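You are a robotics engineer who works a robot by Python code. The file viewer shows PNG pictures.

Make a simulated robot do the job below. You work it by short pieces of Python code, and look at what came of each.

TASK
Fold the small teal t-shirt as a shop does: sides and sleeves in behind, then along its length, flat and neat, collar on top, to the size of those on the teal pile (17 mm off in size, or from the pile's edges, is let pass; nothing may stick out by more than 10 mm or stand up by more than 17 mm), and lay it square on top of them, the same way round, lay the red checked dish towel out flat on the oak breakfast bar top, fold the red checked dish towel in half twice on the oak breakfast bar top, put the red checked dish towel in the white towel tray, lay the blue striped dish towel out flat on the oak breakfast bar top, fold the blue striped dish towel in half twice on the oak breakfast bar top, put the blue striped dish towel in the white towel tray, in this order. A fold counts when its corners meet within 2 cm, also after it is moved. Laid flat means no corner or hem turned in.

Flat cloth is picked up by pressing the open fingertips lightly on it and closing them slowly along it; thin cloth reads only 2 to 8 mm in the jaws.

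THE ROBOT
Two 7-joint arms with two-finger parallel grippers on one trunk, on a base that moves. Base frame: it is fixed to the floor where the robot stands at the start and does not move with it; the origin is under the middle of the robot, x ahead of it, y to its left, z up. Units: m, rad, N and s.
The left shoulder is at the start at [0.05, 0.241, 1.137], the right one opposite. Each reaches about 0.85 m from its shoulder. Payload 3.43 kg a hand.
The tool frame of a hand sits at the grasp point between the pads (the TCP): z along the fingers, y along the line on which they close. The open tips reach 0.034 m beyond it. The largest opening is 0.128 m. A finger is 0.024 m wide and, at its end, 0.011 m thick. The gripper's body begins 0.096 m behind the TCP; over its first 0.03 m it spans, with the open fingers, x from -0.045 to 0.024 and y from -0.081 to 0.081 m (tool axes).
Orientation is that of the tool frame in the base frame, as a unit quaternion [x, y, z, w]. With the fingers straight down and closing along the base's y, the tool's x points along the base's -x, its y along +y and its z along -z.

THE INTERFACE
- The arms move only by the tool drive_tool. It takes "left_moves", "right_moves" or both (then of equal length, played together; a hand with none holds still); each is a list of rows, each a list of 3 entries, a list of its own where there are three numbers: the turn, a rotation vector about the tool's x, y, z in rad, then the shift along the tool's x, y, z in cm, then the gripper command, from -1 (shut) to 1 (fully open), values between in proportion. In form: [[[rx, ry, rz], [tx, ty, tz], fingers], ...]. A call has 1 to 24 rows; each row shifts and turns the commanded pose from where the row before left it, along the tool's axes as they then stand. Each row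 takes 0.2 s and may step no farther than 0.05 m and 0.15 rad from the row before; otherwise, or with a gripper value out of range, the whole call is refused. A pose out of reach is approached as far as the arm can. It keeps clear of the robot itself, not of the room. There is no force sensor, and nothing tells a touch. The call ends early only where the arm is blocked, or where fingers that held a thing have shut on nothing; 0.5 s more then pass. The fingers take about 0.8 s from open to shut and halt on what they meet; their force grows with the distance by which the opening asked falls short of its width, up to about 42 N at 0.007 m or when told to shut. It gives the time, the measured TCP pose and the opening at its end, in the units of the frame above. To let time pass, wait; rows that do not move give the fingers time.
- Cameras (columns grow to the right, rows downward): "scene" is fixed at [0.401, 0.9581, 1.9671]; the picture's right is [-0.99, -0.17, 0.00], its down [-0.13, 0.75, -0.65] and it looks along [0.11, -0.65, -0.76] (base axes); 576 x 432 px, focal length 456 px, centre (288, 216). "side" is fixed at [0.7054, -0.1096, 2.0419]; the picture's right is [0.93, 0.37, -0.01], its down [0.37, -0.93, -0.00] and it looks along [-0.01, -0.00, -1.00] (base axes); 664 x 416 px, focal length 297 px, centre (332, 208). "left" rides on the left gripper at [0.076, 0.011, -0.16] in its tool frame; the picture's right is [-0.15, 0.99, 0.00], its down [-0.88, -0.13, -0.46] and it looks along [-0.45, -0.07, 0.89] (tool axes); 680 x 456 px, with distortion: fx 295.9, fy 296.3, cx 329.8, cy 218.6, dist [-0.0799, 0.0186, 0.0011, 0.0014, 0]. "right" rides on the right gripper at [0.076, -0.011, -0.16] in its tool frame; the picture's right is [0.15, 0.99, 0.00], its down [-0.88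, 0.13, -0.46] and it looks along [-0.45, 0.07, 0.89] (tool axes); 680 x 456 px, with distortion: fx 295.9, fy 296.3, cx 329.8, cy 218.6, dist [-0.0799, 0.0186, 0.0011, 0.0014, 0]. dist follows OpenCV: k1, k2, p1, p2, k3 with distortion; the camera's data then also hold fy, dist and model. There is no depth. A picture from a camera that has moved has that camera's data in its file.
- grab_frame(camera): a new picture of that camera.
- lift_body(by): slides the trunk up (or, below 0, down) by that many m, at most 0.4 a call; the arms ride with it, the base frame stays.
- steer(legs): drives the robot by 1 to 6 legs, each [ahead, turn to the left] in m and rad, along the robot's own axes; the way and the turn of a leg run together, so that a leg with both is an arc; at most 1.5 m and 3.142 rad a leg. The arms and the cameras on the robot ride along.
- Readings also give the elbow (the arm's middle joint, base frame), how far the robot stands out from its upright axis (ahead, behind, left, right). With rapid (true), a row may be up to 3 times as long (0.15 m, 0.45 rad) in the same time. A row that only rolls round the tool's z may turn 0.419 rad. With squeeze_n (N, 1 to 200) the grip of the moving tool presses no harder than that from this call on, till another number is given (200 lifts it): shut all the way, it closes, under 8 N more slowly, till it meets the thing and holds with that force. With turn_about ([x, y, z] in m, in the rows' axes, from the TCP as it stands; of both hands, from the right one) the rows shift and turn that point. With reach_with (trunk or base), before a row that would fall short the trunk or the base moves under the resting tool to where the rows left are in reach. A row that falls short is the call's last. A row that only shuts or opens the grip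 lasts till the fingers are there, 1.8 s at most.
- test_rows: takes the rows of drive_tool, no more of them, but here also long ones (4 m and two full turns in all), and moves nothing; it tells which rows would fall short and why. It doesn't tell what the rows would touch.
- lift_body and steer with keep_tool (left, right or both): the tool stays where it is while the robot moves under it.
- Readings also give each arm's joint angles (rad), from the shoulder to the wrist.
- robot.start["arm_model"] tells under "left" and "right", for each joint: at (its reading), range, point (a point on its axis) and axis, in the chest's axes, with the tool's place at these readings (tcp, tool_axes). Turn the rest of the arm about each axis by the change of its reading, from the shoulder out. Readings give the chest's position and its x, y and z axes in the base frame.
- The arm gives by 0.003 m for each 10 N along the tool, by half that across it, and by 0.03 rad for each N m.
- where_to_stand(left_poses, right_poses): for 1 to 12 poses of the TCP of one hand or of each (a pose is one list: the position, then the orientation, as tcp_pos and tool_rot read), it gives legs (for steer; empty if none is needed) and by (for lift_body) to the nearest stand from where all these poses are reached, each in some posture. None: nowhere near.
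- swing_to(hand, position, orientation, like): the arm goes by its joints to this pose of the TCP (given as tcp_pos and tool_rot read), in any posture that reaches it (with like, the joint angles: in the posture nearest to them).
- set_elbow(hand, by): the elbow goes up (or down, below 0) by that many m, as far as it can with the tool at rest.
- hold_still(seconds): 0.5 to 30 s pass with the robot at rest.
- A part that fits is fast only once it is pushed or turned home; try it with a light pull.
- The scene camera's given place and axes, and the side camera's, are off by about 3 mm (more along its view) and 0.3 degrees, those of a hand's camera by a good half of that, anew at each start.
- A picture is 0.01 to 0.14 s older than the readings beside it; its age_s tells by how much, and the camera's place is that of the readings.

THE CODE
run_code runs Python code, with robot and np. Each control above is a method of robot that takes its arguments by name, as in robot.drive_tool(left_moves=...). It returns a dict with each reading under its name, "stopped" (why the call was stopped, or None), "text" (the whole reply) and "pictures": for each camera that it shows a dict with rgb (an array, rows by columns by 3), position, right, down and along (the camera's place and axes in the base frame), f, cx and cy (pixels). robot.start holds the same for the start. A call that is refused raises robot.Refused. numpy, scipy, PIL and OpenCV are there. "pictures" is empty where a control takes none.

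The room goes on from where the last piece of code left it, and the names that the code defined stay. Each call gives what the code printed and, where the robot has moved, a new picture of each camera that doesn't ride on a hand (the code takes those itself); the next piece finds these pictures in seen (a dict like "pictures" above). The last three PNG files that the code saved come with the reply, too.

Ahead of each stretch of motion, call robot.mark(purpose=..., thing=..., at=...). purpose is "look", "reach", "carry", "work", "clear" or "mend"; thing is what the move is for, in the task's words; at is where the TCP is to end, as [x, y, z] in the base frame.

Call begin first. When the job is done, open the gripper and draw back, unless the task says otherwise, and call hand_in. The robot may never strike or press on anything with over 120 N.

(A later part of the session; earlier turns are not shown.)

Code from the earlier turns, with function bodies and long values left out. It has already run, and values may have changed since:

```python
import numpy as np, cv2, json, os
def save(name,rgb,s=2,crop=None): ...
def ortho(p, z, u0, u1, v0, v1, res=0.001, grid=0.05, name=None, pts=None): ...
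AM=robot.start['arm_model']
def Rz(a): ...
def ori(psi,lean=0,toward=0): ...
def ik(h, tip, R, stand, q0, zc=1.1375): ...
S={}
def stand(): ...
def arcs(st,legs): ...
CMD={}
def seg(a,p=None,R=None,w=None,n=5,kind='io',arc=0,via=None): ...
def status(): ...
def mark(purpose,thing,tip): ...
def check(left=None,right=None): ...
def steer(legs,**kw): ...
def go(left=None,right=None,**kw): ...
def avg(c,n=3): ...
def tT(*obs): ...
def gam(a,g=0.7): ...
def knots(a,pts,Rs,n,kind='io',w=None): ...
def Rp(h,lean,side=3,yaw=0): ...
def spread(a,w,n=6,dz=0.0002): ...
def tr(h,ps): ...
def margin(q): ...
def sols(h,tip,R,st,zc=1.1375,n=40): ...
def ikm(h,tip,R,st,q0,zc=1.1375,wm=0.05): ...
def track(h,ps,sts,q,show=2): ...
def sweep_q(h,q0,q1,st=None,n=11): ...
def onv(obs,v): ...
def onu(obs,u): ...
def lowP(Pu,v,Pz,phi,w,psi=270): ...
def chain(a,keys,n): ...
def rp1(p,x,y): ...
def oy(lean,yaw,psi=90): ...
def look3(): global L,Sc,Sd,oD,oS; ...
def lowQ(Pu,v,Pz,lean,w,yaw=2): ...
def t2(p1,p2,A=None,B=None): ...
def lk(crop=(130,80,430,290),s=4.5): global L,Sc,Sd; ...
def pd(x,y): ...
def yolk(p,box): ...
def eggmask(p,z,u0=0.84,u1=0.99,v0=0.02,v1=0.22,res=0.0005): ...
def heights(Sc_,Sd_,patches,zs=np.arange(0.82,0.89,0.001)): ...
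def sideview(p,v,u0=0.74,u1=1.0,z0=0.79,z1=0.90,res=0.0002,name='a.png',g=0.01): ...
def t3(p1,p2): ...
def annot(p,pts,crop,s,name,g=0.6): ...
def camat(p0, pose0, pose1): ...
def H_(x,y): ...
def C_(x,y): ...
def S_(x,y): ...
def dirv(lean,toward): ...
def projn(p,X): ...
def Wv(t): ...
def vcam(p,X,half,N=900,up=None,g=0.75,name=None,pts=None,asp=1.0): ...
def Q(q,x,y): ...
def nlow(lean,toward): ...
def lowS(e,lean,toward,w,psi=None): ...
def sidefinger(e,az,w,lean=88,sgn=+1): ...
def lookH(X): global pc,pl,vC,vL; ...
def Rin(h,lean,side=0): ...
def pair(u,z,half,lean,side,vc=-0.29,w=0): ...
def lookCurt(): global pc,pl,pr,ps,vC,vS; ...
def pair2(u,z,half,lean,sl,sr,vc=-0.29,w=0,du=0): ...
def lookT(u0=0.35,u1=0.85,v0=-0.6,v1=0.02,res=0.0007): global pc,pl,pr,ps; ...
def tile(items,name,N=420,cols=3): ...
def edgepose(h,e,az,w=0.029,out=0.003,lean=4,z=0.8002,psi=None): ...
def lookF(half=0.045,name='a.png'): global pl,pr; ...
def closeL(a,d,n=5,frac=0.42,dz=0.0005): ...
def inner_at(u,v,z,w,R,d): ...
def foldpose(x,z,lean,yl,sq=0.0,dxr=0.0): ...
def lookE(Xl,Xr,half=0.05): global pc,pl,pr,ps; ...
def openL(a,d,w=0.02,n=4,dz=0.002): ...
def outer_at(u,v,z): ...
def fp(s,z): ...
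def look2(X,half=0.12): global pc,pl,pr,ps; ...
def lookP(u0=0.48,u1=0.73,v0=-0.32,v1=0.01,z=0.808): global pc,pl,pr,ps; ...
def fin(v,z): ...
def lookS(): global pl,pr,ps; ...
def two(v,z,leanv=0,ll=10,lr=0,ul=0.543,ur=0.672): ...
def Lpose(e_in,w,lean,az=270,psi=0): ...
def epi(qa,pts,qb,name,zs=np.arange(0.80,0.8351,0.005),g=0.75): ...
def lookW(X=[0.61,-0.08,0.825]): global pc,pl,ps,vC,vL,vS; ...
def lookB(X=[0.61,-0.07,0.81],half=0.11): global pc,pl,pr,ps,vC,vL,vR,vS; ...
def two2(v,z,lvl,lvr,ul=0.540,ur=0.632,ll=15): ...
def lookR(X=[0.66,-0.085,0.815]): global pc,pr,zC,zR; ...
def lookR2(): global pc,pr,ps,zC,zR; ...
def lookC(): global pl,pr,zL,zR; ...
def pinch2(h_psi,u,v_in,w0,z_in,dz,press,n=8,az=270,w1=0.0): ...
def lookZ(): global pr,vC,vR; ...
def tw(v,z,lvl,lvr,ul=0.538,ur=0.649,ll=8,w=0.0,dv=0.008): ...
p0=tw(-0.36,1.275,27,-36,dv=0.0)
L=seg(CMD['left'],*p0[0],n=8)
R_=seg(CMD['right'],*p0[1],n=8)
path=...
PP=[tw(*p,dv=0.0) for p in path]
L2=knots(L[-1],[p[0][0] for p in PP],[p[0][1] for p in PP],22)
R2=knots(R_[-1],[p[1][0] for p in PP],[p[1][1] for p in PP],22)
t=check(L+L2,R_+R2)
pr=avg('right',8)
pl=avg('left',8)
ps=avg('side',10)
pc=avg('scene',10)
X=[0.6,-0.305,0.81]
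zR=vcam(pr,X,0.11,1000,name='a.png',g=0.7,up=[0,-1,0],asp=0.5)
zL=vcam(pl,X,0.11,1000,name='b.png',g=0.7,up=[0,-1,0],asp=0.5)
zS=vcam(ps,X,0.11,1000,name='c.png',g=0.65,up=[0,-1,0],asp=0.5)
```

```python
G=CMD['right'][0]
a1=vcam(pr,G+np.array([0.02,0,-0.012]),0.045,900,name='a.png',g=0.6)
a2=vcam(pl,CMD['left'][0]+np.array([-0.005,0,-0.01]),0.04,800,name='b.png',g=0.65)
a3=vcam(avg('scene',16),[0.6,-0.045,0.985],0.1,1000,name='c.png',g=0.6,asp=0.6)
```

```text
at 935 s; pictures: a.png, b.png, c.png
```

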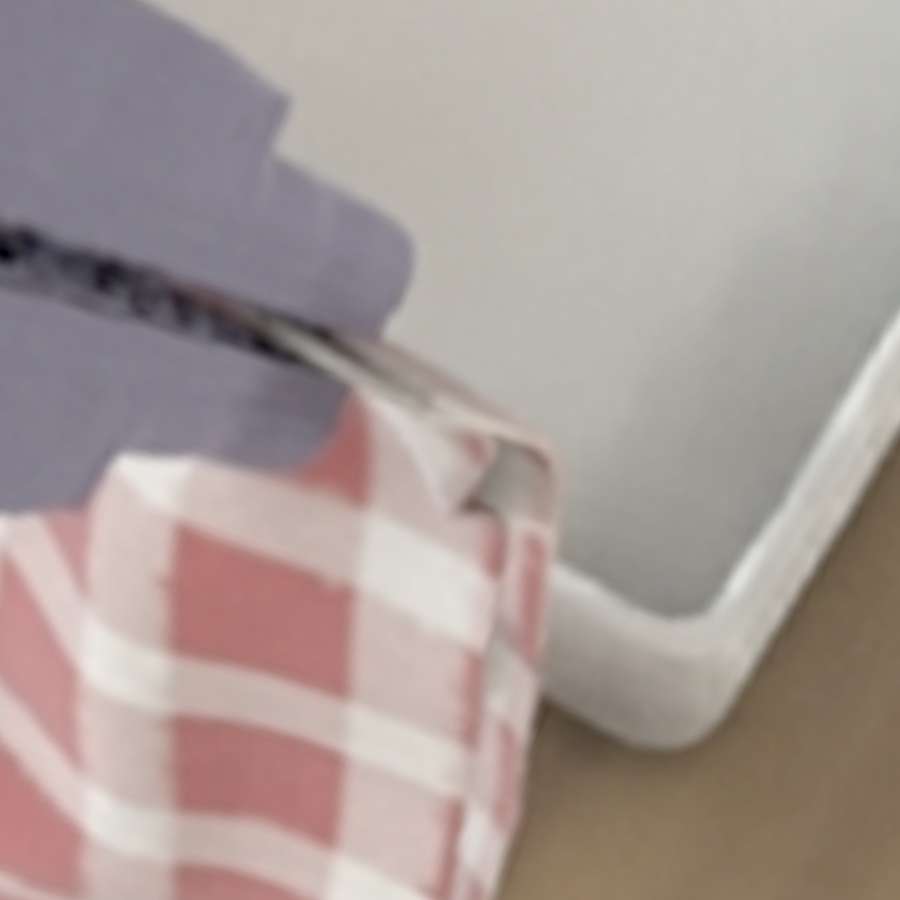

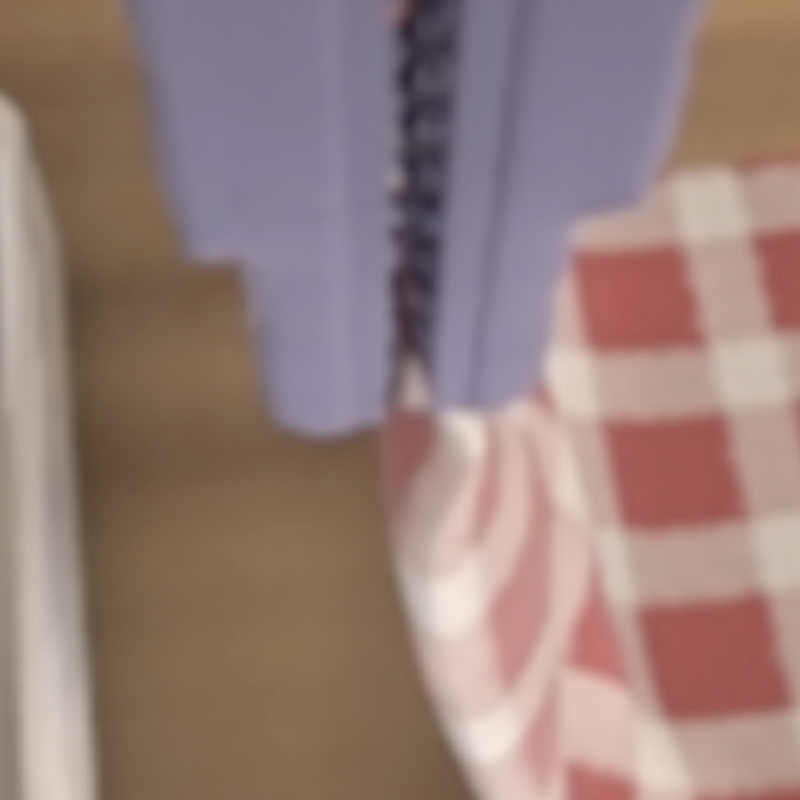

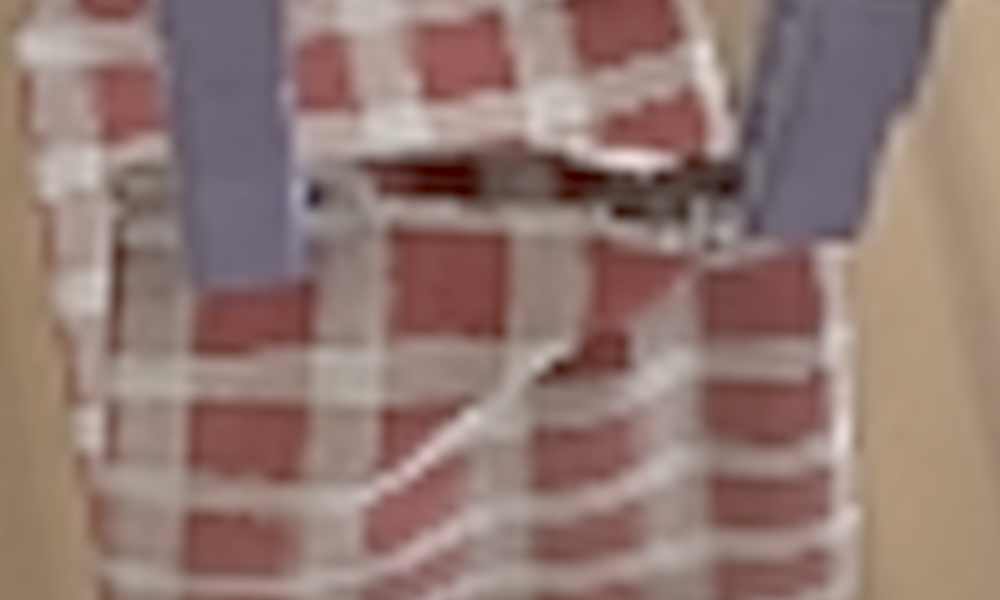

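```python
def twy(c,z,yaw,nl,nr,half=0.0555,il=8,ir=0,w=0.0,dn=0.0):
    """two hands on a hem. yaw 0: left at -u, right at +u. nl,nr: finger lean (deg) toward n (n=-v at yaw 0); il,ir: lean toward the other hand"""
    Y=Rz(np.radians(yaw));out=[]
    for sg,psi,nn,ii in ((-1,0,nl,il),(1,180,nr,-ir)):
        d=np.array([np.tan(np.radians(ii)),-np.tan(np.radians(nn))])
        R=Y@ori(psi,np.degrees(np.arctan(np.linalg.norm(d))),np.degrees(np.arctan2(d[1],d[0])))
        out.append((np.array([c[0],c[1],z])+Y@np.array([sg*half,-sg*dn/2,0]),R,w))
    return out
print(twy([0.5935,-0.045],1.005,0,0,-30)[1][0],np.abs(twy([0.5935,-0.045],1.005,0,0,-30)[1][1]-CMD['right'][1]).max())
path=[([0.593,-0.10],1.09,0,6,-28),([0.593,-0.17],1.19,0,12,-30),([0.59,-0.23],1.285,0,14,-36),([0.57,-0.23],1.30,-30,0,-34),([0.54,-0.22],1.30,-60,-16,-32),([0.51,-0.21],1.30,-90,-30,-30)]
PP=[twy(*p,ir=(0 if p[2]==0 else 8),il=(8 if p[2]==0 else 10)) for p in path]
L=knots(CMD['left'],[p[0][0] for p in PP],[p[0][1] for p in PP],24); R_=knots(CMD['right'],[p[1][0] for p in PP],[p[1][1] for p in PP],24)
print(check(L,R_))
print(S['stands out'] if 'stands out' in S else '')
```

```text
[ 0.649 -0.045  1.005] 2.220446049250313e-16
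every row is in reach
[0.6, 0.28, 0.52, 0.3]
at 935 s; pictures: scene, side
```

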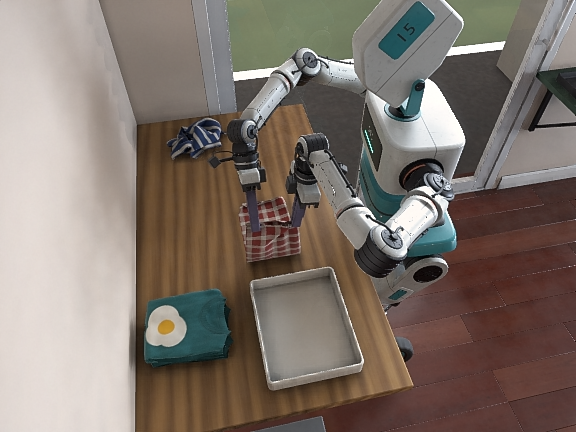

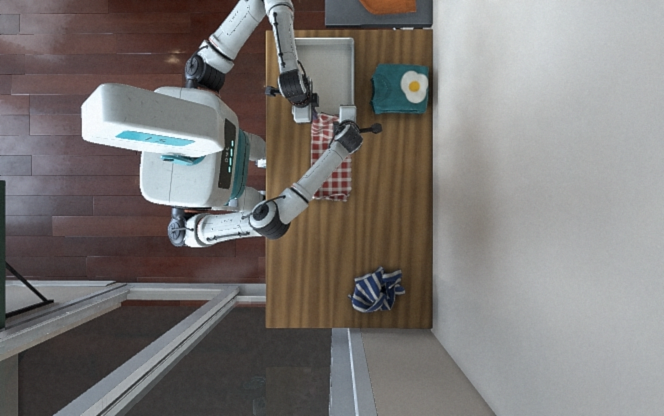

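```python
mark('mend','red checked dish towel',L[-1][0])
r=go(L,R_)
s=stand(); print(s)
```

```text
left tip [ 0.5093 -0.1539  1.3007] err mm [-0.7  0.6  0.7] rot err [-0.003  0.003 -0.   ] w 0.0027 q [2.583, 0.459, -1.391, 1.593, 2.068, -1.834, -0.166] elb [0.37 0.15 1.38]
right tip [ 0.5109 -0.2654  1.3009] err mm [0.9 0.1 0.9] rot err [-0.001  0.001  0.002] w 0.0027 q [2.784, 0.393, -1.721, 1.517, -0.857, 1.576, 2.644] elb [ 0.26 -0.55  1.41]
stand [ 0.1383 -0.1927 -0.1079] chest z 1.1373 t 943.8
[ 0.1383 -0.1927 -0.1079]
at 944 s; pictures: scene, side
```

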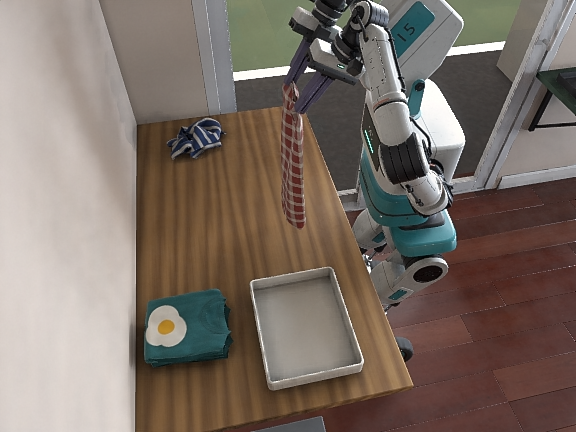

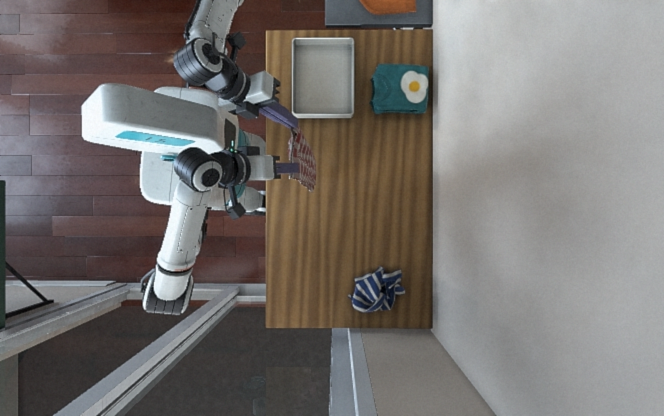

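```python
print(np.round(AM['right']['range'],2).tolist())
qL=np.array(S['left_joint angles']);qR=np.array(S['right_joint angles'])
for st,u,z,ln in [((-0.07,-0.182,0),0.285,1.2,30),((-0.07,-0.182,0),0.52,1.03,28),((0.14,-0.182,0),0.52,1.03,28),((0.14,-0.182,0),0.665,0.875,10),((0.14,-0.182,0),0.725,0.812,0),((0.15,-0.182,0),0.72,0.812,-8)]:
    l,r_=twy([u,-0.195],z,-90,-ln,-ln,il=10,ir=8)
    qL,e1,_=ik('left',l[0],l[1],st,qL);qR,e2,_=ik('right',r_[0],r_[1],st,qR)
    print(u,np.round(qL,2),round(e1,4),np.round(qR,2),round(e2,4))
print(arcs(stand(),[[-0.21,0.108]]))
```

```text
[[-1.15, 2.97], [-0.4, 2.57], [-2.57, 2.57], [0.03, 2.51], [-2.86, 2.86], [-2.01, 2.01], [-3.0, 3.0]]
0.285 [ 2.46  0.51 -1.4   1.95  2.02 -1.61 -0.02] 0.0 [ 2.81  0.56 -1.79  1.98 -0.92  1.39  2.93] 0.0
0.52 [ 2.    0.41 -1.75  1.56  1.59 -1.23 -0.39] 0.0 [ 2.25  0.37 -2.1   1.59 -1.32  1.01  2.69] 0.0
0.52 [ 2.22  0.53 -1.65  2.29  1.64 -1.33  0.22] 0.0 [ 2.95  0.29 -2.35  2.31 -0.97  0.66  2.98] 0.0017
0.665 [ 1.75  0.42 -1.82  1.59  1.65 -1.17 -0.4 ] 0.0 [ 2.18  0.22 -2.43  1.62 -0.95  0.75  2.52] 0.0
0.725 [ 1.55  0.19 -1.76  0.96  1.8  -1.28 -0.83] 0.0 [ 1.8   0.11 -2.33  1.   -0.8   1.05  2.16] 0.0
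0.72 [ 1.52  0.11 -1.73  0.77  1.88 -1.43 -0.95] 0.0 [ 1.73  0.06 -2.29  0.81 -0.73  1.26  2.07] 0.0
[-0.0713 -0.1814  0.0001]
at 944 s; pictures: none, as the robot has not moved
```

```python
mark('mend','red checked dish towel',[0.29,-0.14,1.30])
steer([[-0.21,0.108]]); status()
def lay_pts(path,vc=-0.195,il=10,ir=8):
    PP=[twy([u,vc],z,-90,-ln,-ln,il=il,ir=ir) for u,z,ln in path]
    return PP
def kn(PP,n,a=None,b=None,kind='io'):
    a=a or CMD['left'];b=b or CMD['right']
    return knots(a,[p[0][0] for p in PP],[p[0][1] for p in PP],n,kind=kind,w=[p[0][2] for p in PP]),knots(b,[p[1][0] for p in PP],[p[1][1] for p in PP],n,kind=kind,w=[p[1][2] for p in PP])
L,R_=kn(lay_pts([(0.285,1.26,26),(0.285,1.20,22)]),8)
L2,R2=kn(lay_pts([(0.355,1.19,22),(0.44,1.115,22),(0.52,1.035,22)]),14,L[-1],R_[-1])
print(check(L+L2,R_+R2))
pc=avg('scene',6);ps=avg('side',5)
vcam(pc,[0.3,-0.2,0.95],0.22,800,name='a.png',g=0.7)
save('b.png',np.hstack([gam(avg('left',2)['rgb'],0.8),gam(avg('right',2)['rgb'],0.8)])[:330],1.15)
```

```text
left tip [ 0.2946 -0.1011  1.3005] err mm [0. 0. 0.] rot err [0. 0. 0.] w 0.0027 q [2.583, 0.457, -1.391, 1.593, 2.068, -1.834, -0.168] elb [0.13 0.18 1.38]
right tip [ 0.3087 -0.2114  1.3005] err mm [0. 0. 0.] rot err [0. 0. 0.] w 0.0027 q [2.786, 0.393, -1.721, 1.52, -0.857, 1.576, 2.646] elb [ 0.09 -0.52  1.41]
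stand [-0.072  -0.1796  0.0061] chest z 1.1373 t 947.0
left hand would fall short: row 2, 3 (row 2: the arm would meet the robot's body; short by 0.014 m and 0.035 rad; another posture of the arm reaches the last pose; with reach_with the robot looks for a place from which the rows are in reach)
at 951 s; pictures: scene, side, a.png, b.png
```

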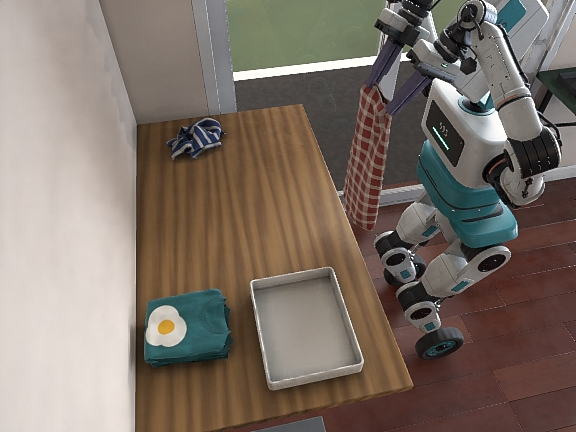

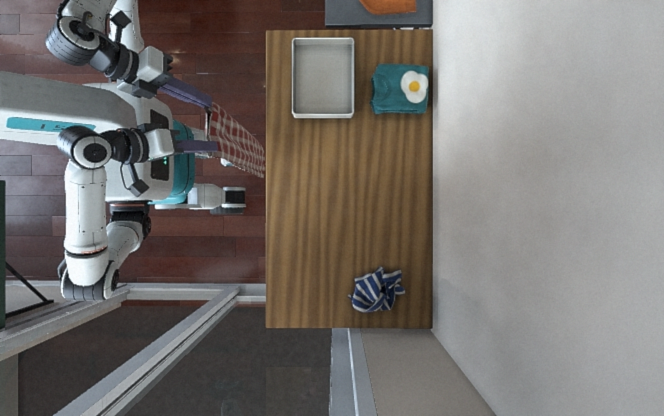

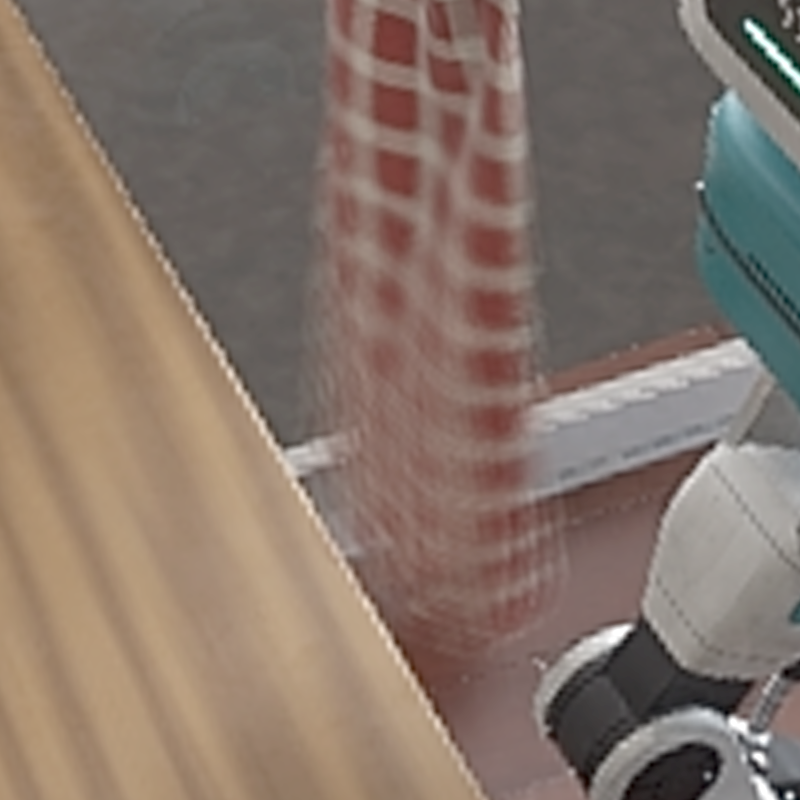

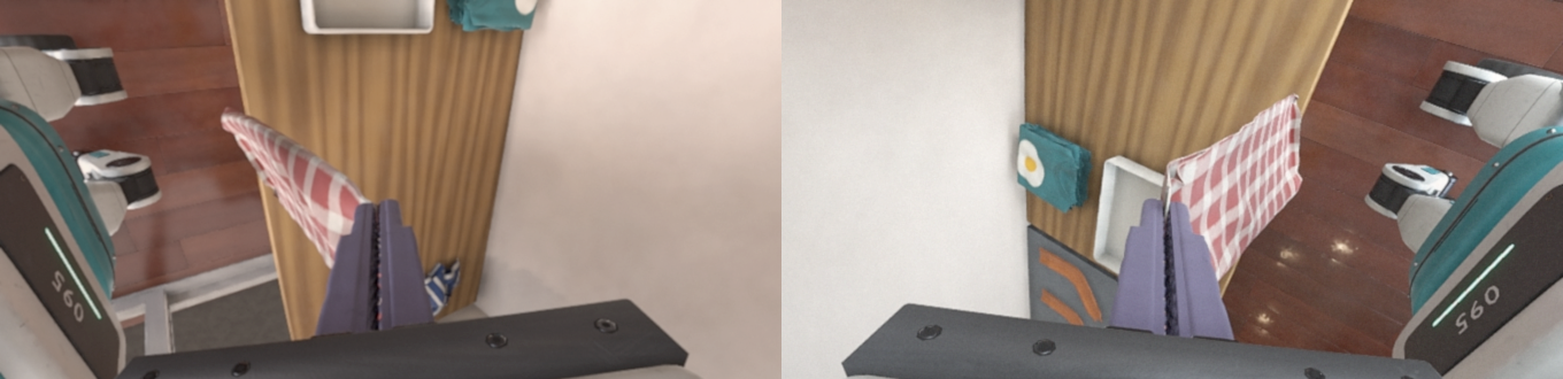

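```python
for vc,ln,il,ir in [(-0.18,22,12,10),(-0.18,18,14,12),(-0.18,14,14,14),(-0.17,20,16,10)]:
    L,R_=kn(lay_pts([(0.288,1.26,ln+3),(0.28,1.205,ln)],vc,il,ir),8)
    L2,R2=kn(lay_pts([(0.355,1.19,ln),(0.44,1.115,20),(0.52,1.035,20)],vc,il,ir),14,L[-1],R_[-1])
    t=check(L+L2,R_+R2);print(vc,ln,il,ir,t[:150])
    if 'every row' in t: break
```

```text
-0.18 22 12 10 every row is in reach
at 951 s; pictures: scene, side
```

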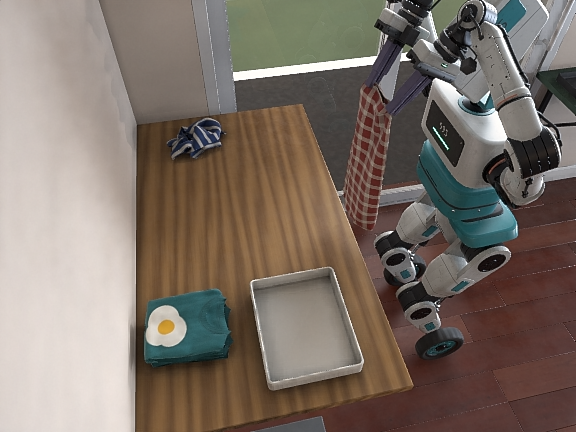

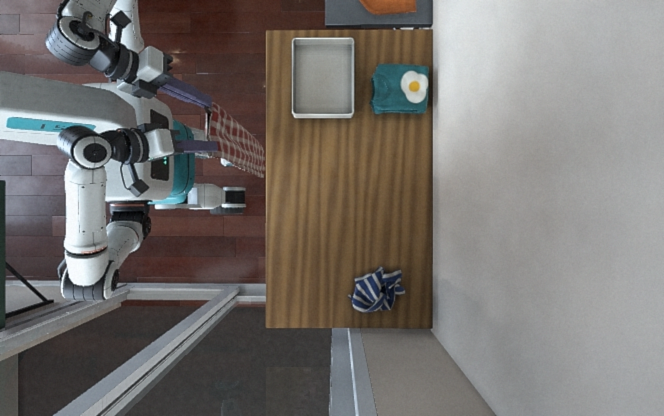

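```python
mark('mend','red checked dish towel',L2[-1][0])
r=go(L+L2,R_+R2)
def lookN(u0=0.22,u1=0.80,v0=-0.36,v1=0.0):
    global ps,pc,pl,pr
    ps=avg('side',6); pc=avg('scene',8); pl=avg('left',3); pr=avg('right',3)
    ortho(ps,0.802,u0,u1,v0,v1,res=0.0006,name='a.png')
    vcam(pc,[(u0+u1)/2,(v0+v1)/2,0.82],(u1-u0)/2,1000,name='b.png',g=0.7,asp=0.6)
    save('c.png',np.hstack([gam(pl['rgb'],0.8),gam(pr['rgb'],0.8)])[:330],1.15)
lookN(0.22,0.66)
```

```text
left tip [ 0.5209 -0.1252  1.0349] err mm [ 0.9 -0.7 -0.1] rot err [-0.001 -0.     0.003] w 0.0027 q [1.946, 0.394, -1.663, 1.388, 1.723, -1.326, -0.569] elb [0.25 0.17 1.24]
right tip [ 0.5195 -0.2357  1.035 ] err mm [-0.5 -0.2 -0. ] rot err [-0.001 -0.    -0.004] w 0.0027 q [2.189, 0.342, -2.03, 1.407, -1.147, 1.136, 2.529] elb [ 0.23 -0.5   1.3 ]
stand [-0.0723 -0.1796  0.0061] chest z 1.1368 t 956.3
at 957 s; pictures: scene, side, a.png, b.png, c.png
```

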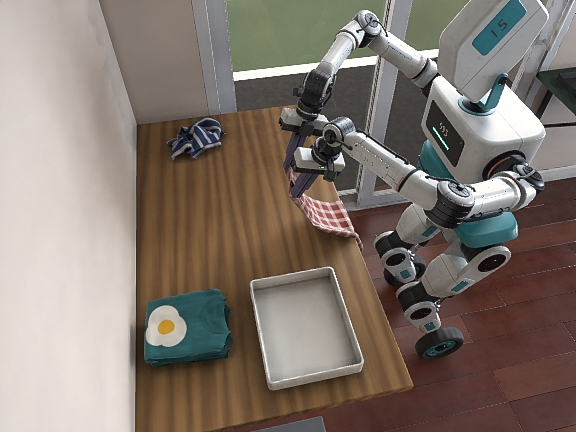

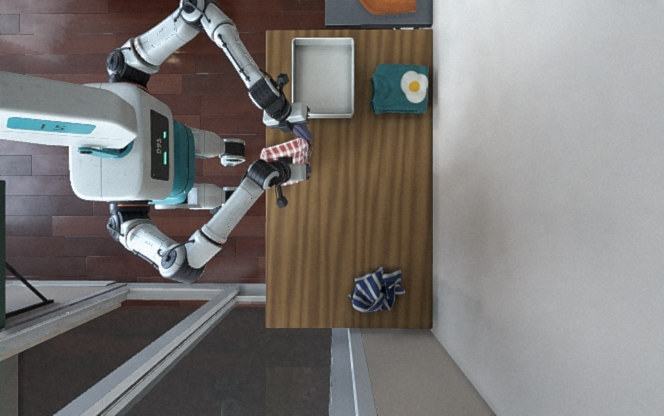

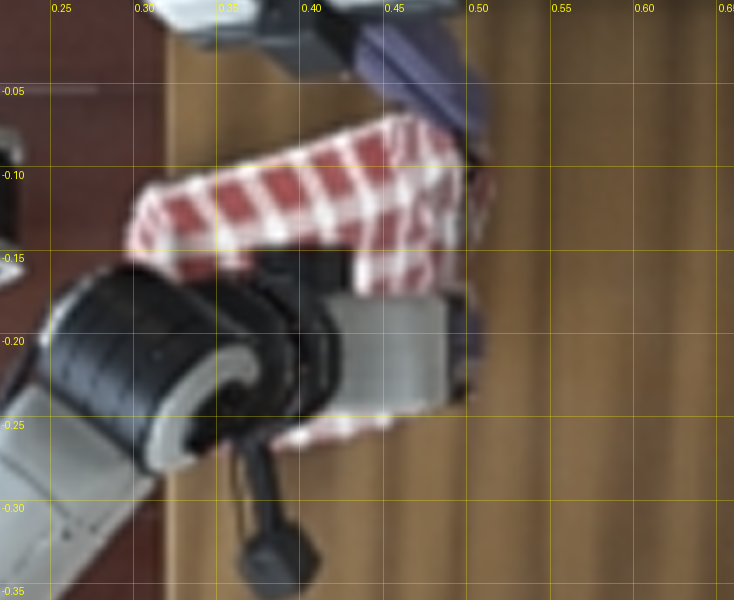

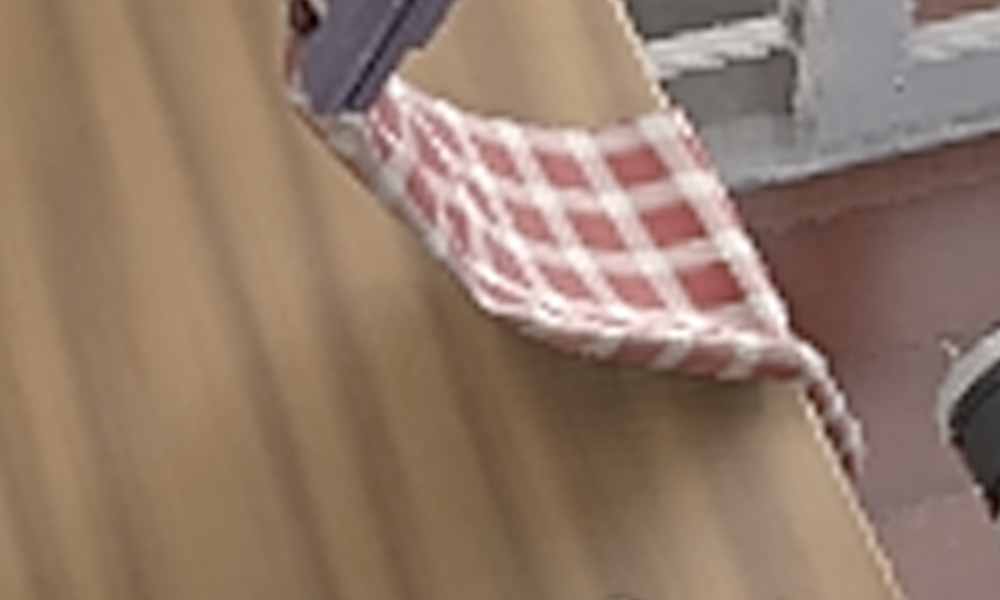

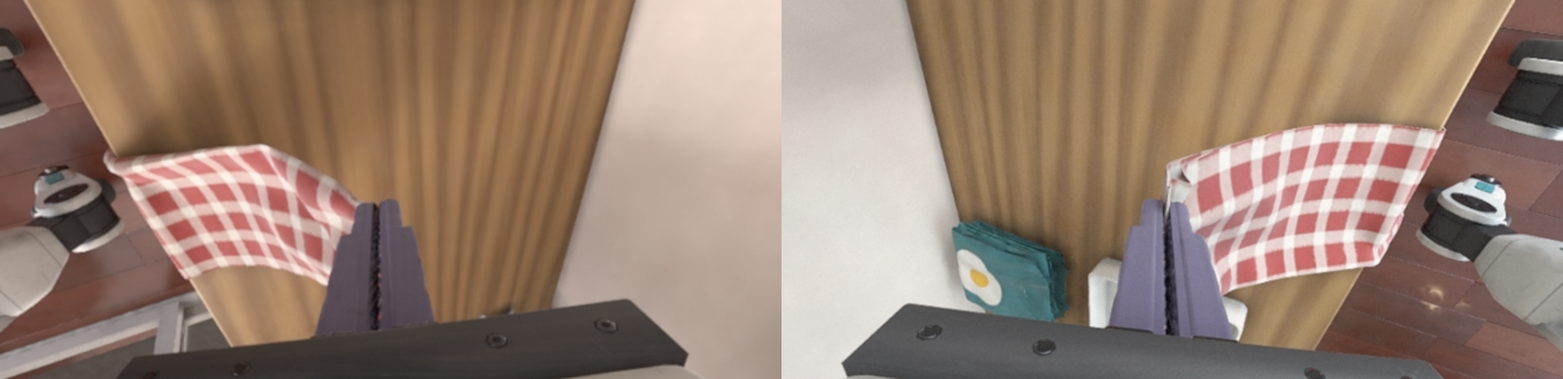

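```python
L,R_=kn(lay_pts([(0.565,0.985,20)],-0.18,10,8),4)
r=go(L,R_)
steer([[0.17,0]],keep_tool='both'); status()
L,R_=kn(lay_pts([(0.625,0.915,18),(0.675,0.86,14)],-0.18,8,6),8)
t=check(L,R_);print(t)
if 'every row' in t:
    r=go(L,R_)
lookN(0.22,0.78)
```

```text
left tip [ 0.5656 -0.1252  0.9847] err mm [ 0.6 -0.7 -0.3] rot err [-0.001 -0.001 -0.002] w 0.0027 q [1.836, 0.3, -1.695, 1.197, 1.66, -1.272, -0.674] elb [0.27 0.14 1.21]
right tip [ 0.5642 -0.2352  0.985 ] err mm [-0.8  0.3  0. ] rot err [ 0.004  0.    -0.003] w 0.0027 q [2.051, 0.251, -2.061, 1.222, -1.187, 1.093, 2.452] elb [ 0.26 -0.48  1.27]
stand [-0.0723 -0.1796  0.0061] chest z 1.1369 t 957.9
left tip [ 0.5635 -0.1272  0.9854] err mm [0. 0. 0.] rot err [0. 0. 0.] w 0.0027 q [1.976, 0.545, -1.698, 1.965, 1.607, -1.297, -0.14] elb [0.4  0.21 1.24]
right tip [ 0.562  -0.2372  0.9847] err mm [0. 0. 0.] rot err [0. 0. 0.] w 0.0027 q [2.351, 0.447, -2.115, 1.986, -1.299, 0.986, 2.969] elb [ 0.36 -0.54  1.33]
stand [ 0.0964 -0.1782  0.0051] chest z 1.1377 t 962.1
every row is in reach
left tip [ 0.6745 -0.1245  0.8592] err mm [-0.5 -0.  -0.8] rot err [0.002 0.002 0.001] w 0.0027 q [1.693, 0.356, -1.812, 1.419, 1.567, -1.157, -0.496] elb [0.44 0.16 1.17]
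right tip [ 0.6745 -0.2352  0.8598] err mm [-0.5  0.3 -0.2] rot err [ 0.004 -0.004 -0.001] w 0.0027 q [1.93, 0.269, -2.173, 1.436, -1.299, 0.934, 2.634] elb [ 0.44 -0.48  1.23]
stand [ 0.0964 -0.1782  0.0051] chest z 1.1369 t 964.3
at 966 s; pictures: scene, side, a.png, b.png, c.png
```

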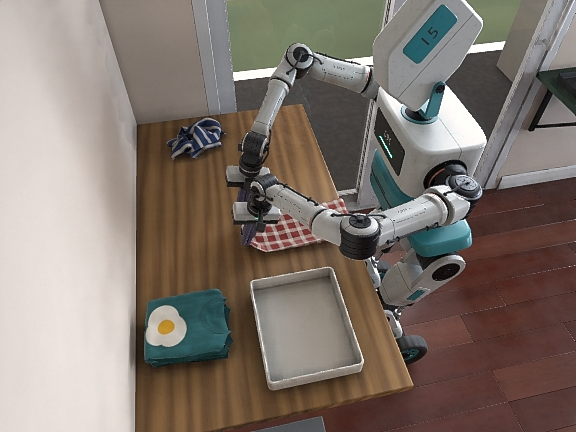

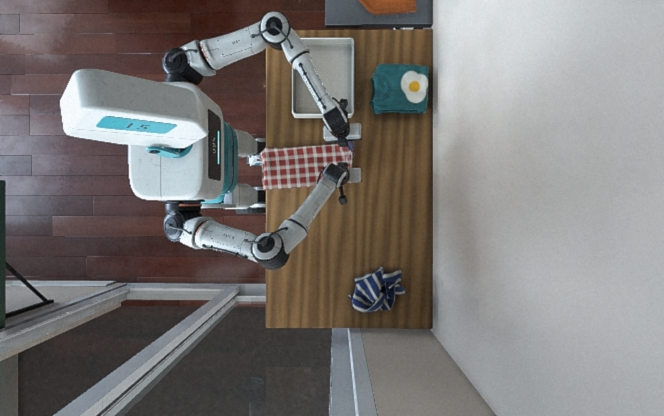

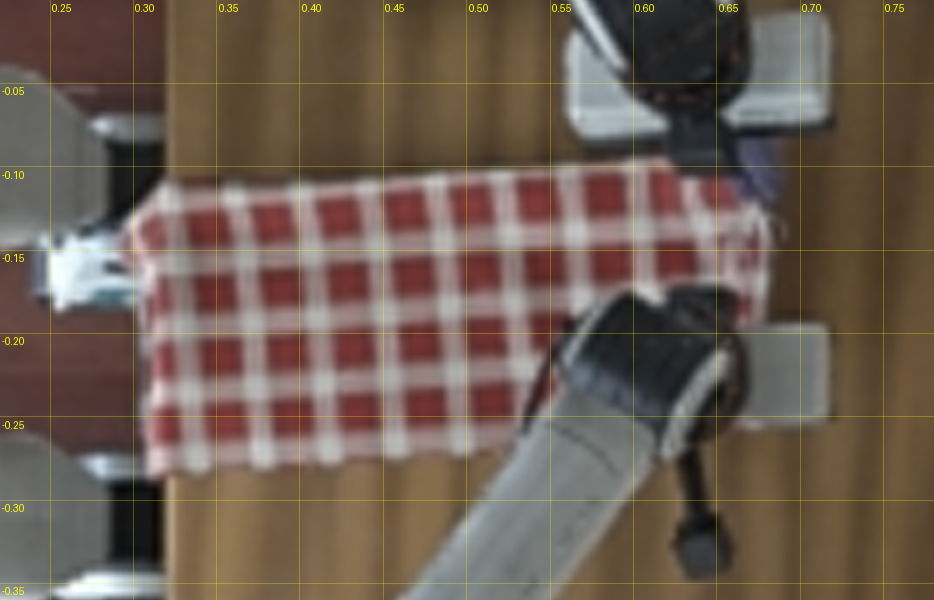

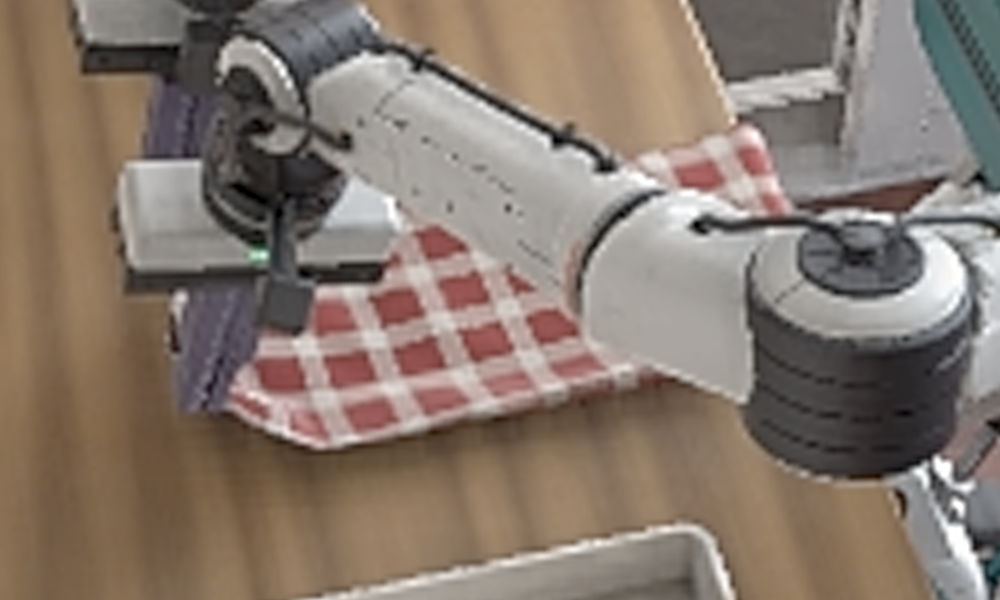

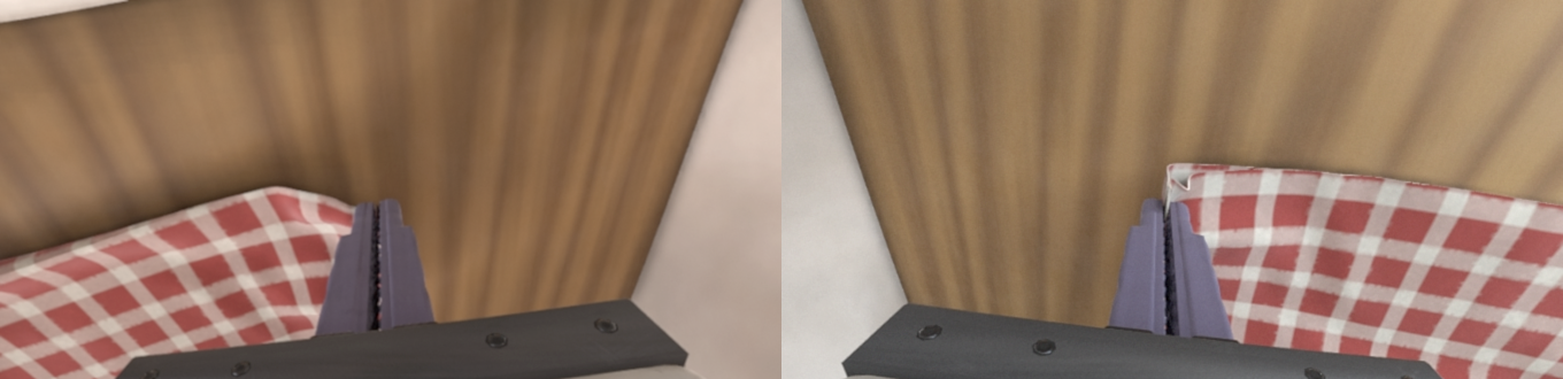

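```python
import inspect
status()
```

```text
left tip [ 0.6745 -0.1245  0.8592] err mm [-0.5 -0.  -0.8] rot err [0.002 0.002 0.001] w 0.0027 q [1.693, 0.356, -1.812, 1.419, 1.567, -1.157, -0.496] elb [0.44 0.16 1.17]
right tip [ 0.6745 -0.2352  0.8598] err mm [-0.5  0.3 -0.2] rot err [ 0.004 -0.004 -0.001] w 0.0027 q [1.93, 0.269, -2.173, 1.436, -1.299, 0.934, 2.634] elb [ 0.44 -0.48  1.23]
stand [ 0.0964 -0.1782  0.0051] chest z 1.1369 t 964.3
at 966 s; pictures: none, as the robot has not moved
```

```python
lookN(0.22,0.85,-0.40,0.02)
```

```text
at 966 s; pictures: a.png, b.png, c.png
```

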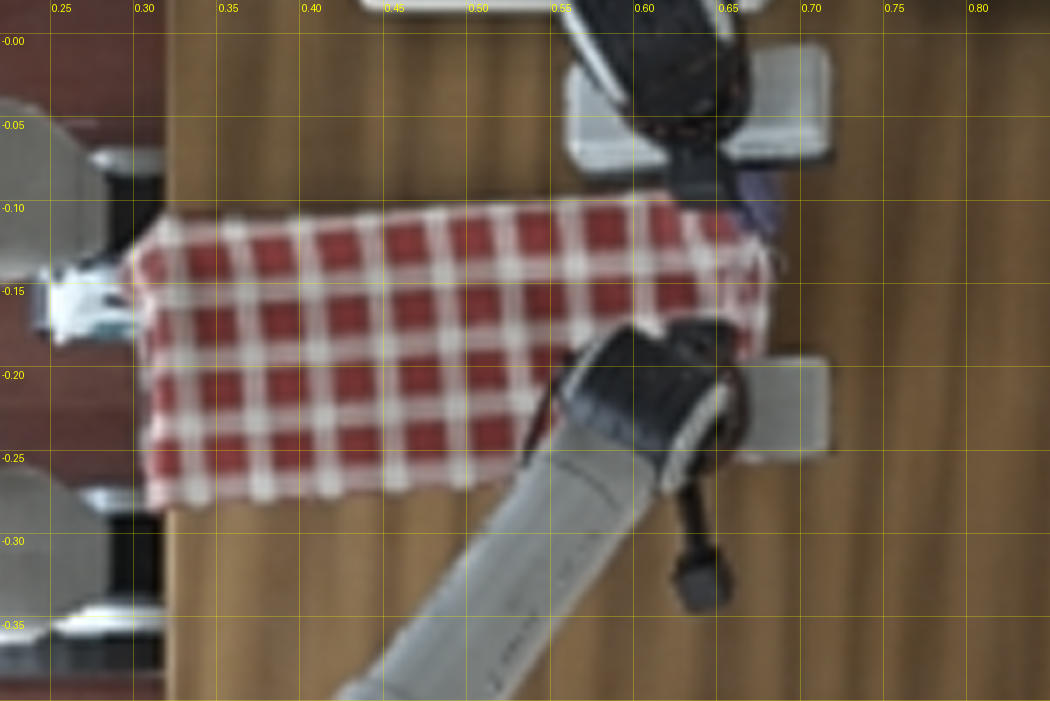

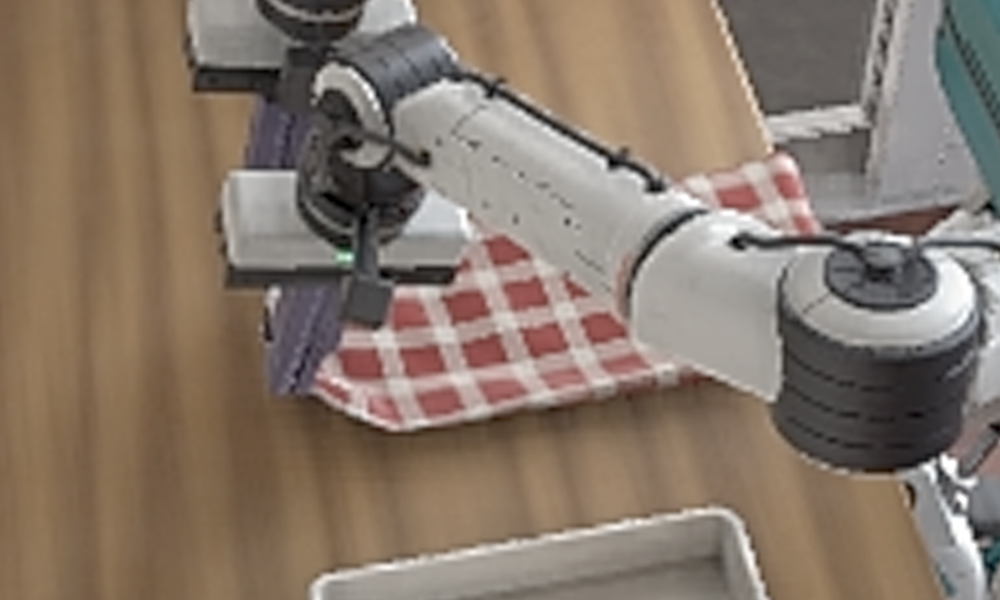

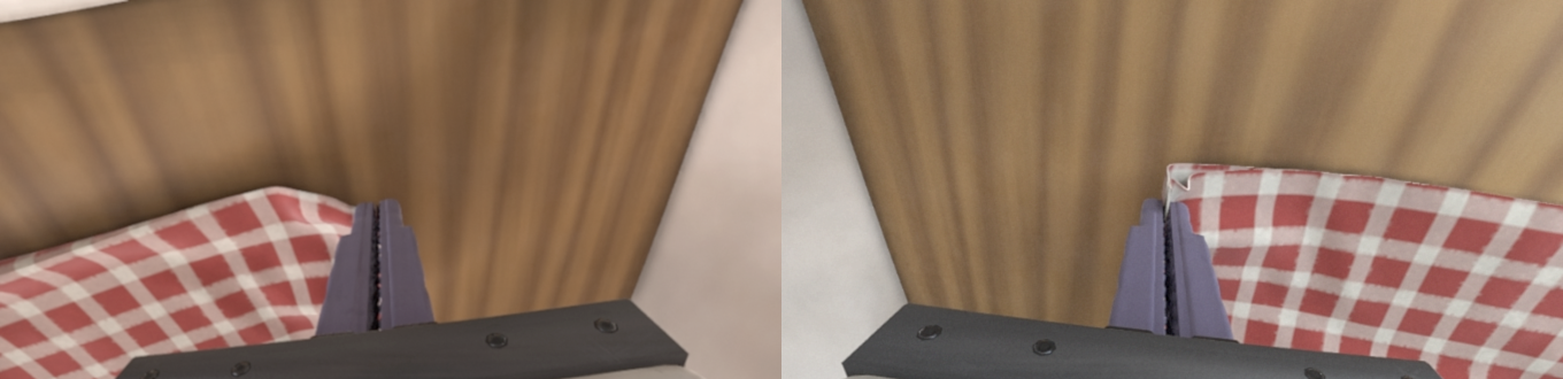

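```python
mark('work','red checked dish towel',(0.71,-0.2355,0.815))
r=steer([[0.05,0]],keep_tool='both'); status()
PP=lay_pts([(0.692,0.838,6),(0.708,0.816,-3)],-0.18,8,6)
L,R=kn(PP,7)
print(check(L,R))
r=go(L,R)
lookN(0.22,0.85,-0.40,0.02)
```

```text
left tip [ 0.6715 -0.1241  0.8599] err mm [0. 0. 0.] rot err [0. 0. 0.] w 0.0027 q [1.719, 0.433, -1.819, 1.658, 1.503, -1.164, -0.325] elb [0.48 0.18 1.18]
right tip [ 0.6716 -0.235   0.8598] err mm [0. 0. 0.] rot err [0. 0. 0.] w 0.0027 q [2.009, 0.309, -2.204, 1.662, -1.367, 0.899, 2.81] elb [ 0.47 -0.5   1.25]
stand [ 0.1492 -0.1772  0.0061] chest z 1.1369 t 967.4
every row is in reach
left tip [ 0.7084 -0.125   0.8155] err mm [ 0.4 -0.5 -0.5] rot err [-0.     0.001 -0.   ] w 0.0027 q [1.552, 0.204, -1.74, 1.007, 1.787, -1.354, -0.806] elb [0.5  0.11 1.13]
right tip [ 0.7078 -0.2354  0.8159] err mm [-0.2  0.1 -0.1] rot err [ 0.001 -0.005 -0.001] w 0.0027 q [1.721, 0.168, -2.08, 1.04, -1.063, 1.204, 2.306] elb [ 0.5  -0.45  1.17]
stand [ 0.1493 -0.1772  0.0061] chest z 1.1369 t 969.3
at 970 s; pictures: scene, side, a.png, b.png, c.png
```

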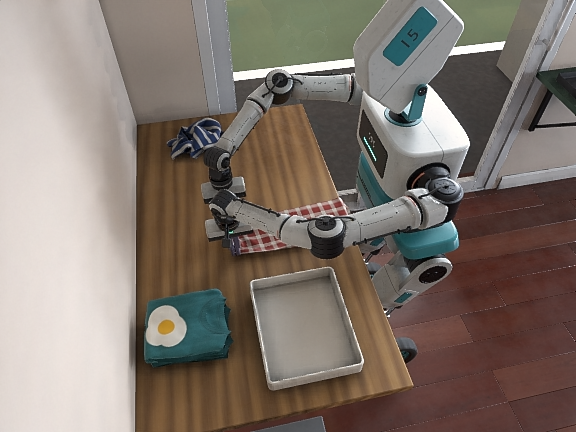

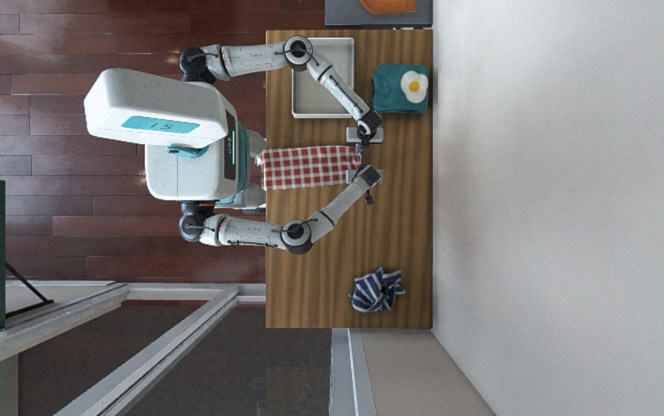

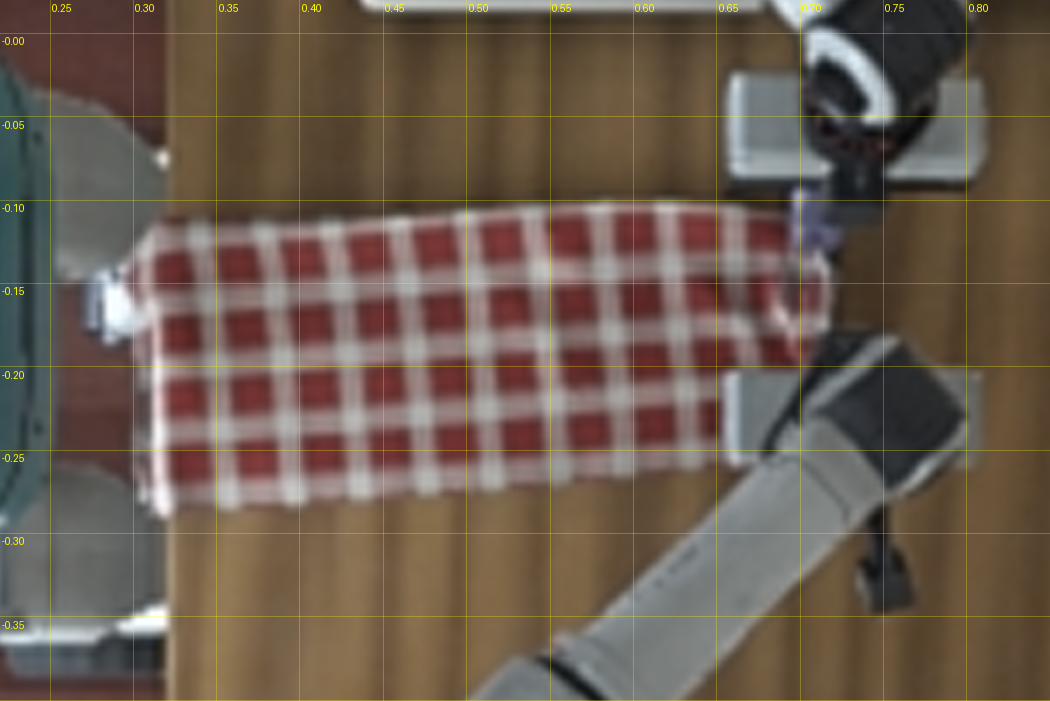

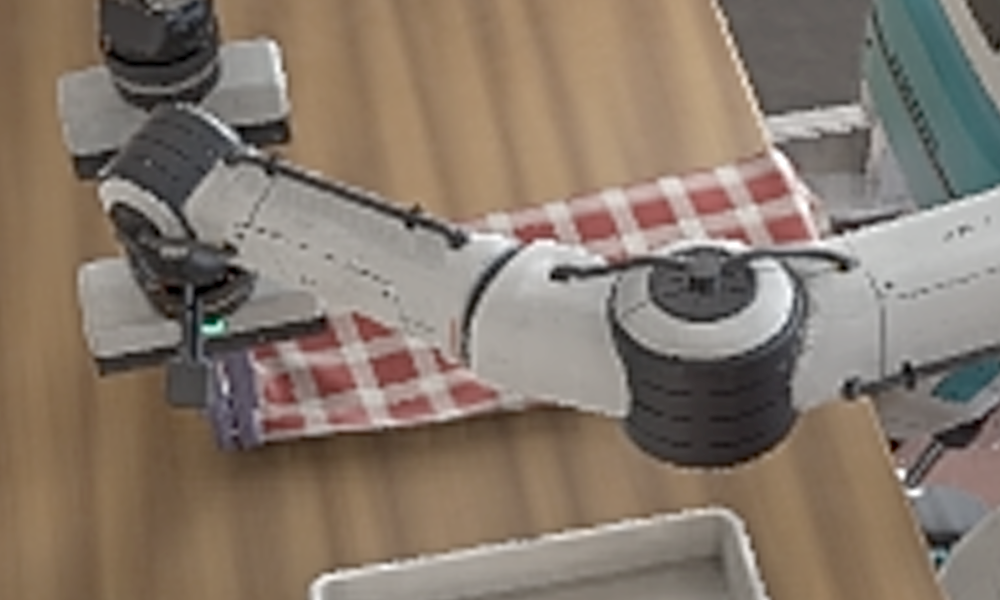

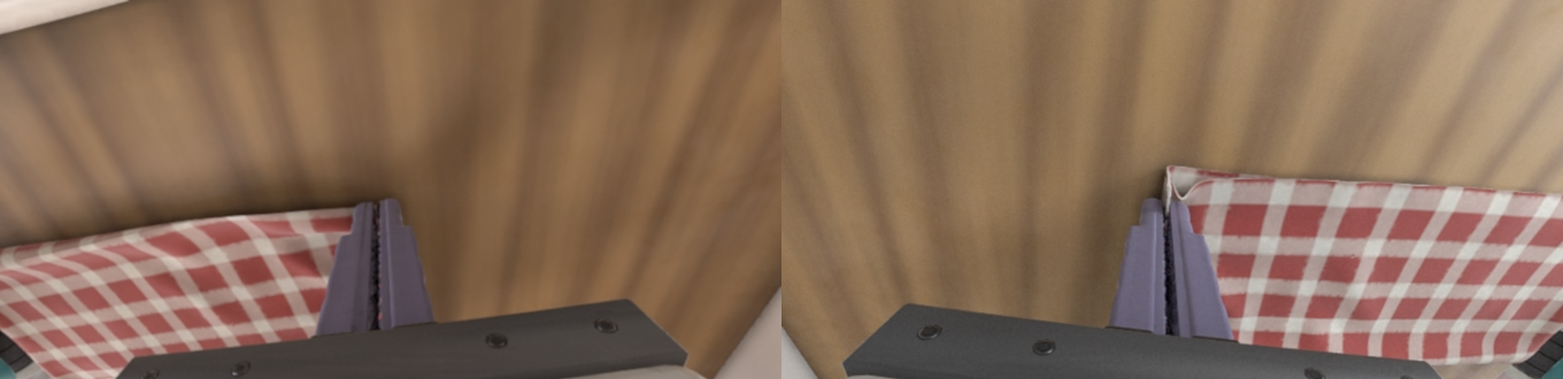

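```python
PP=lay_pts([(0.726,0.812,-6)],-0.18,8,6)
L,R=kn(PP,4)
d=np.array([1.,0,0])
L+=openL(L[-1],d,0.044,5,0.003); R+=openL(R[-1],d,0.044,5,0.003)
print(check(L,R))
r=go(L,R)
lookN(0.22,0.85,-0.40,0.02)
```

```text
every row is in reach
left tip [ 0.7478 -0.1247  0.8147] err mm [-0.2 -0.2 -0.3] rot err [-0.004  0.004 -0.003] w 0.0439 q [1.499, -0.058, -1.693, 0.407, 1.829, -1.494, -1.133] elb [0.5  0.03 1.11]
right tip [ 0.7479 -0.2354  0.8154] err mm [-0.1  0.1  0.4] rot err [ 0.005 -0.002  0.005] w 0.0445 q [1.587, -0.04, -2.035, 0.482, -1.0, 1.417, 2.025] elb [ 0.51 -0.39  1.13]
stand [ 0.1493 -0.1772  0.0061] chest z 1.1369 t 972.1
at 972 s; pictures: scene, side, a.png, b.png, c.png
```

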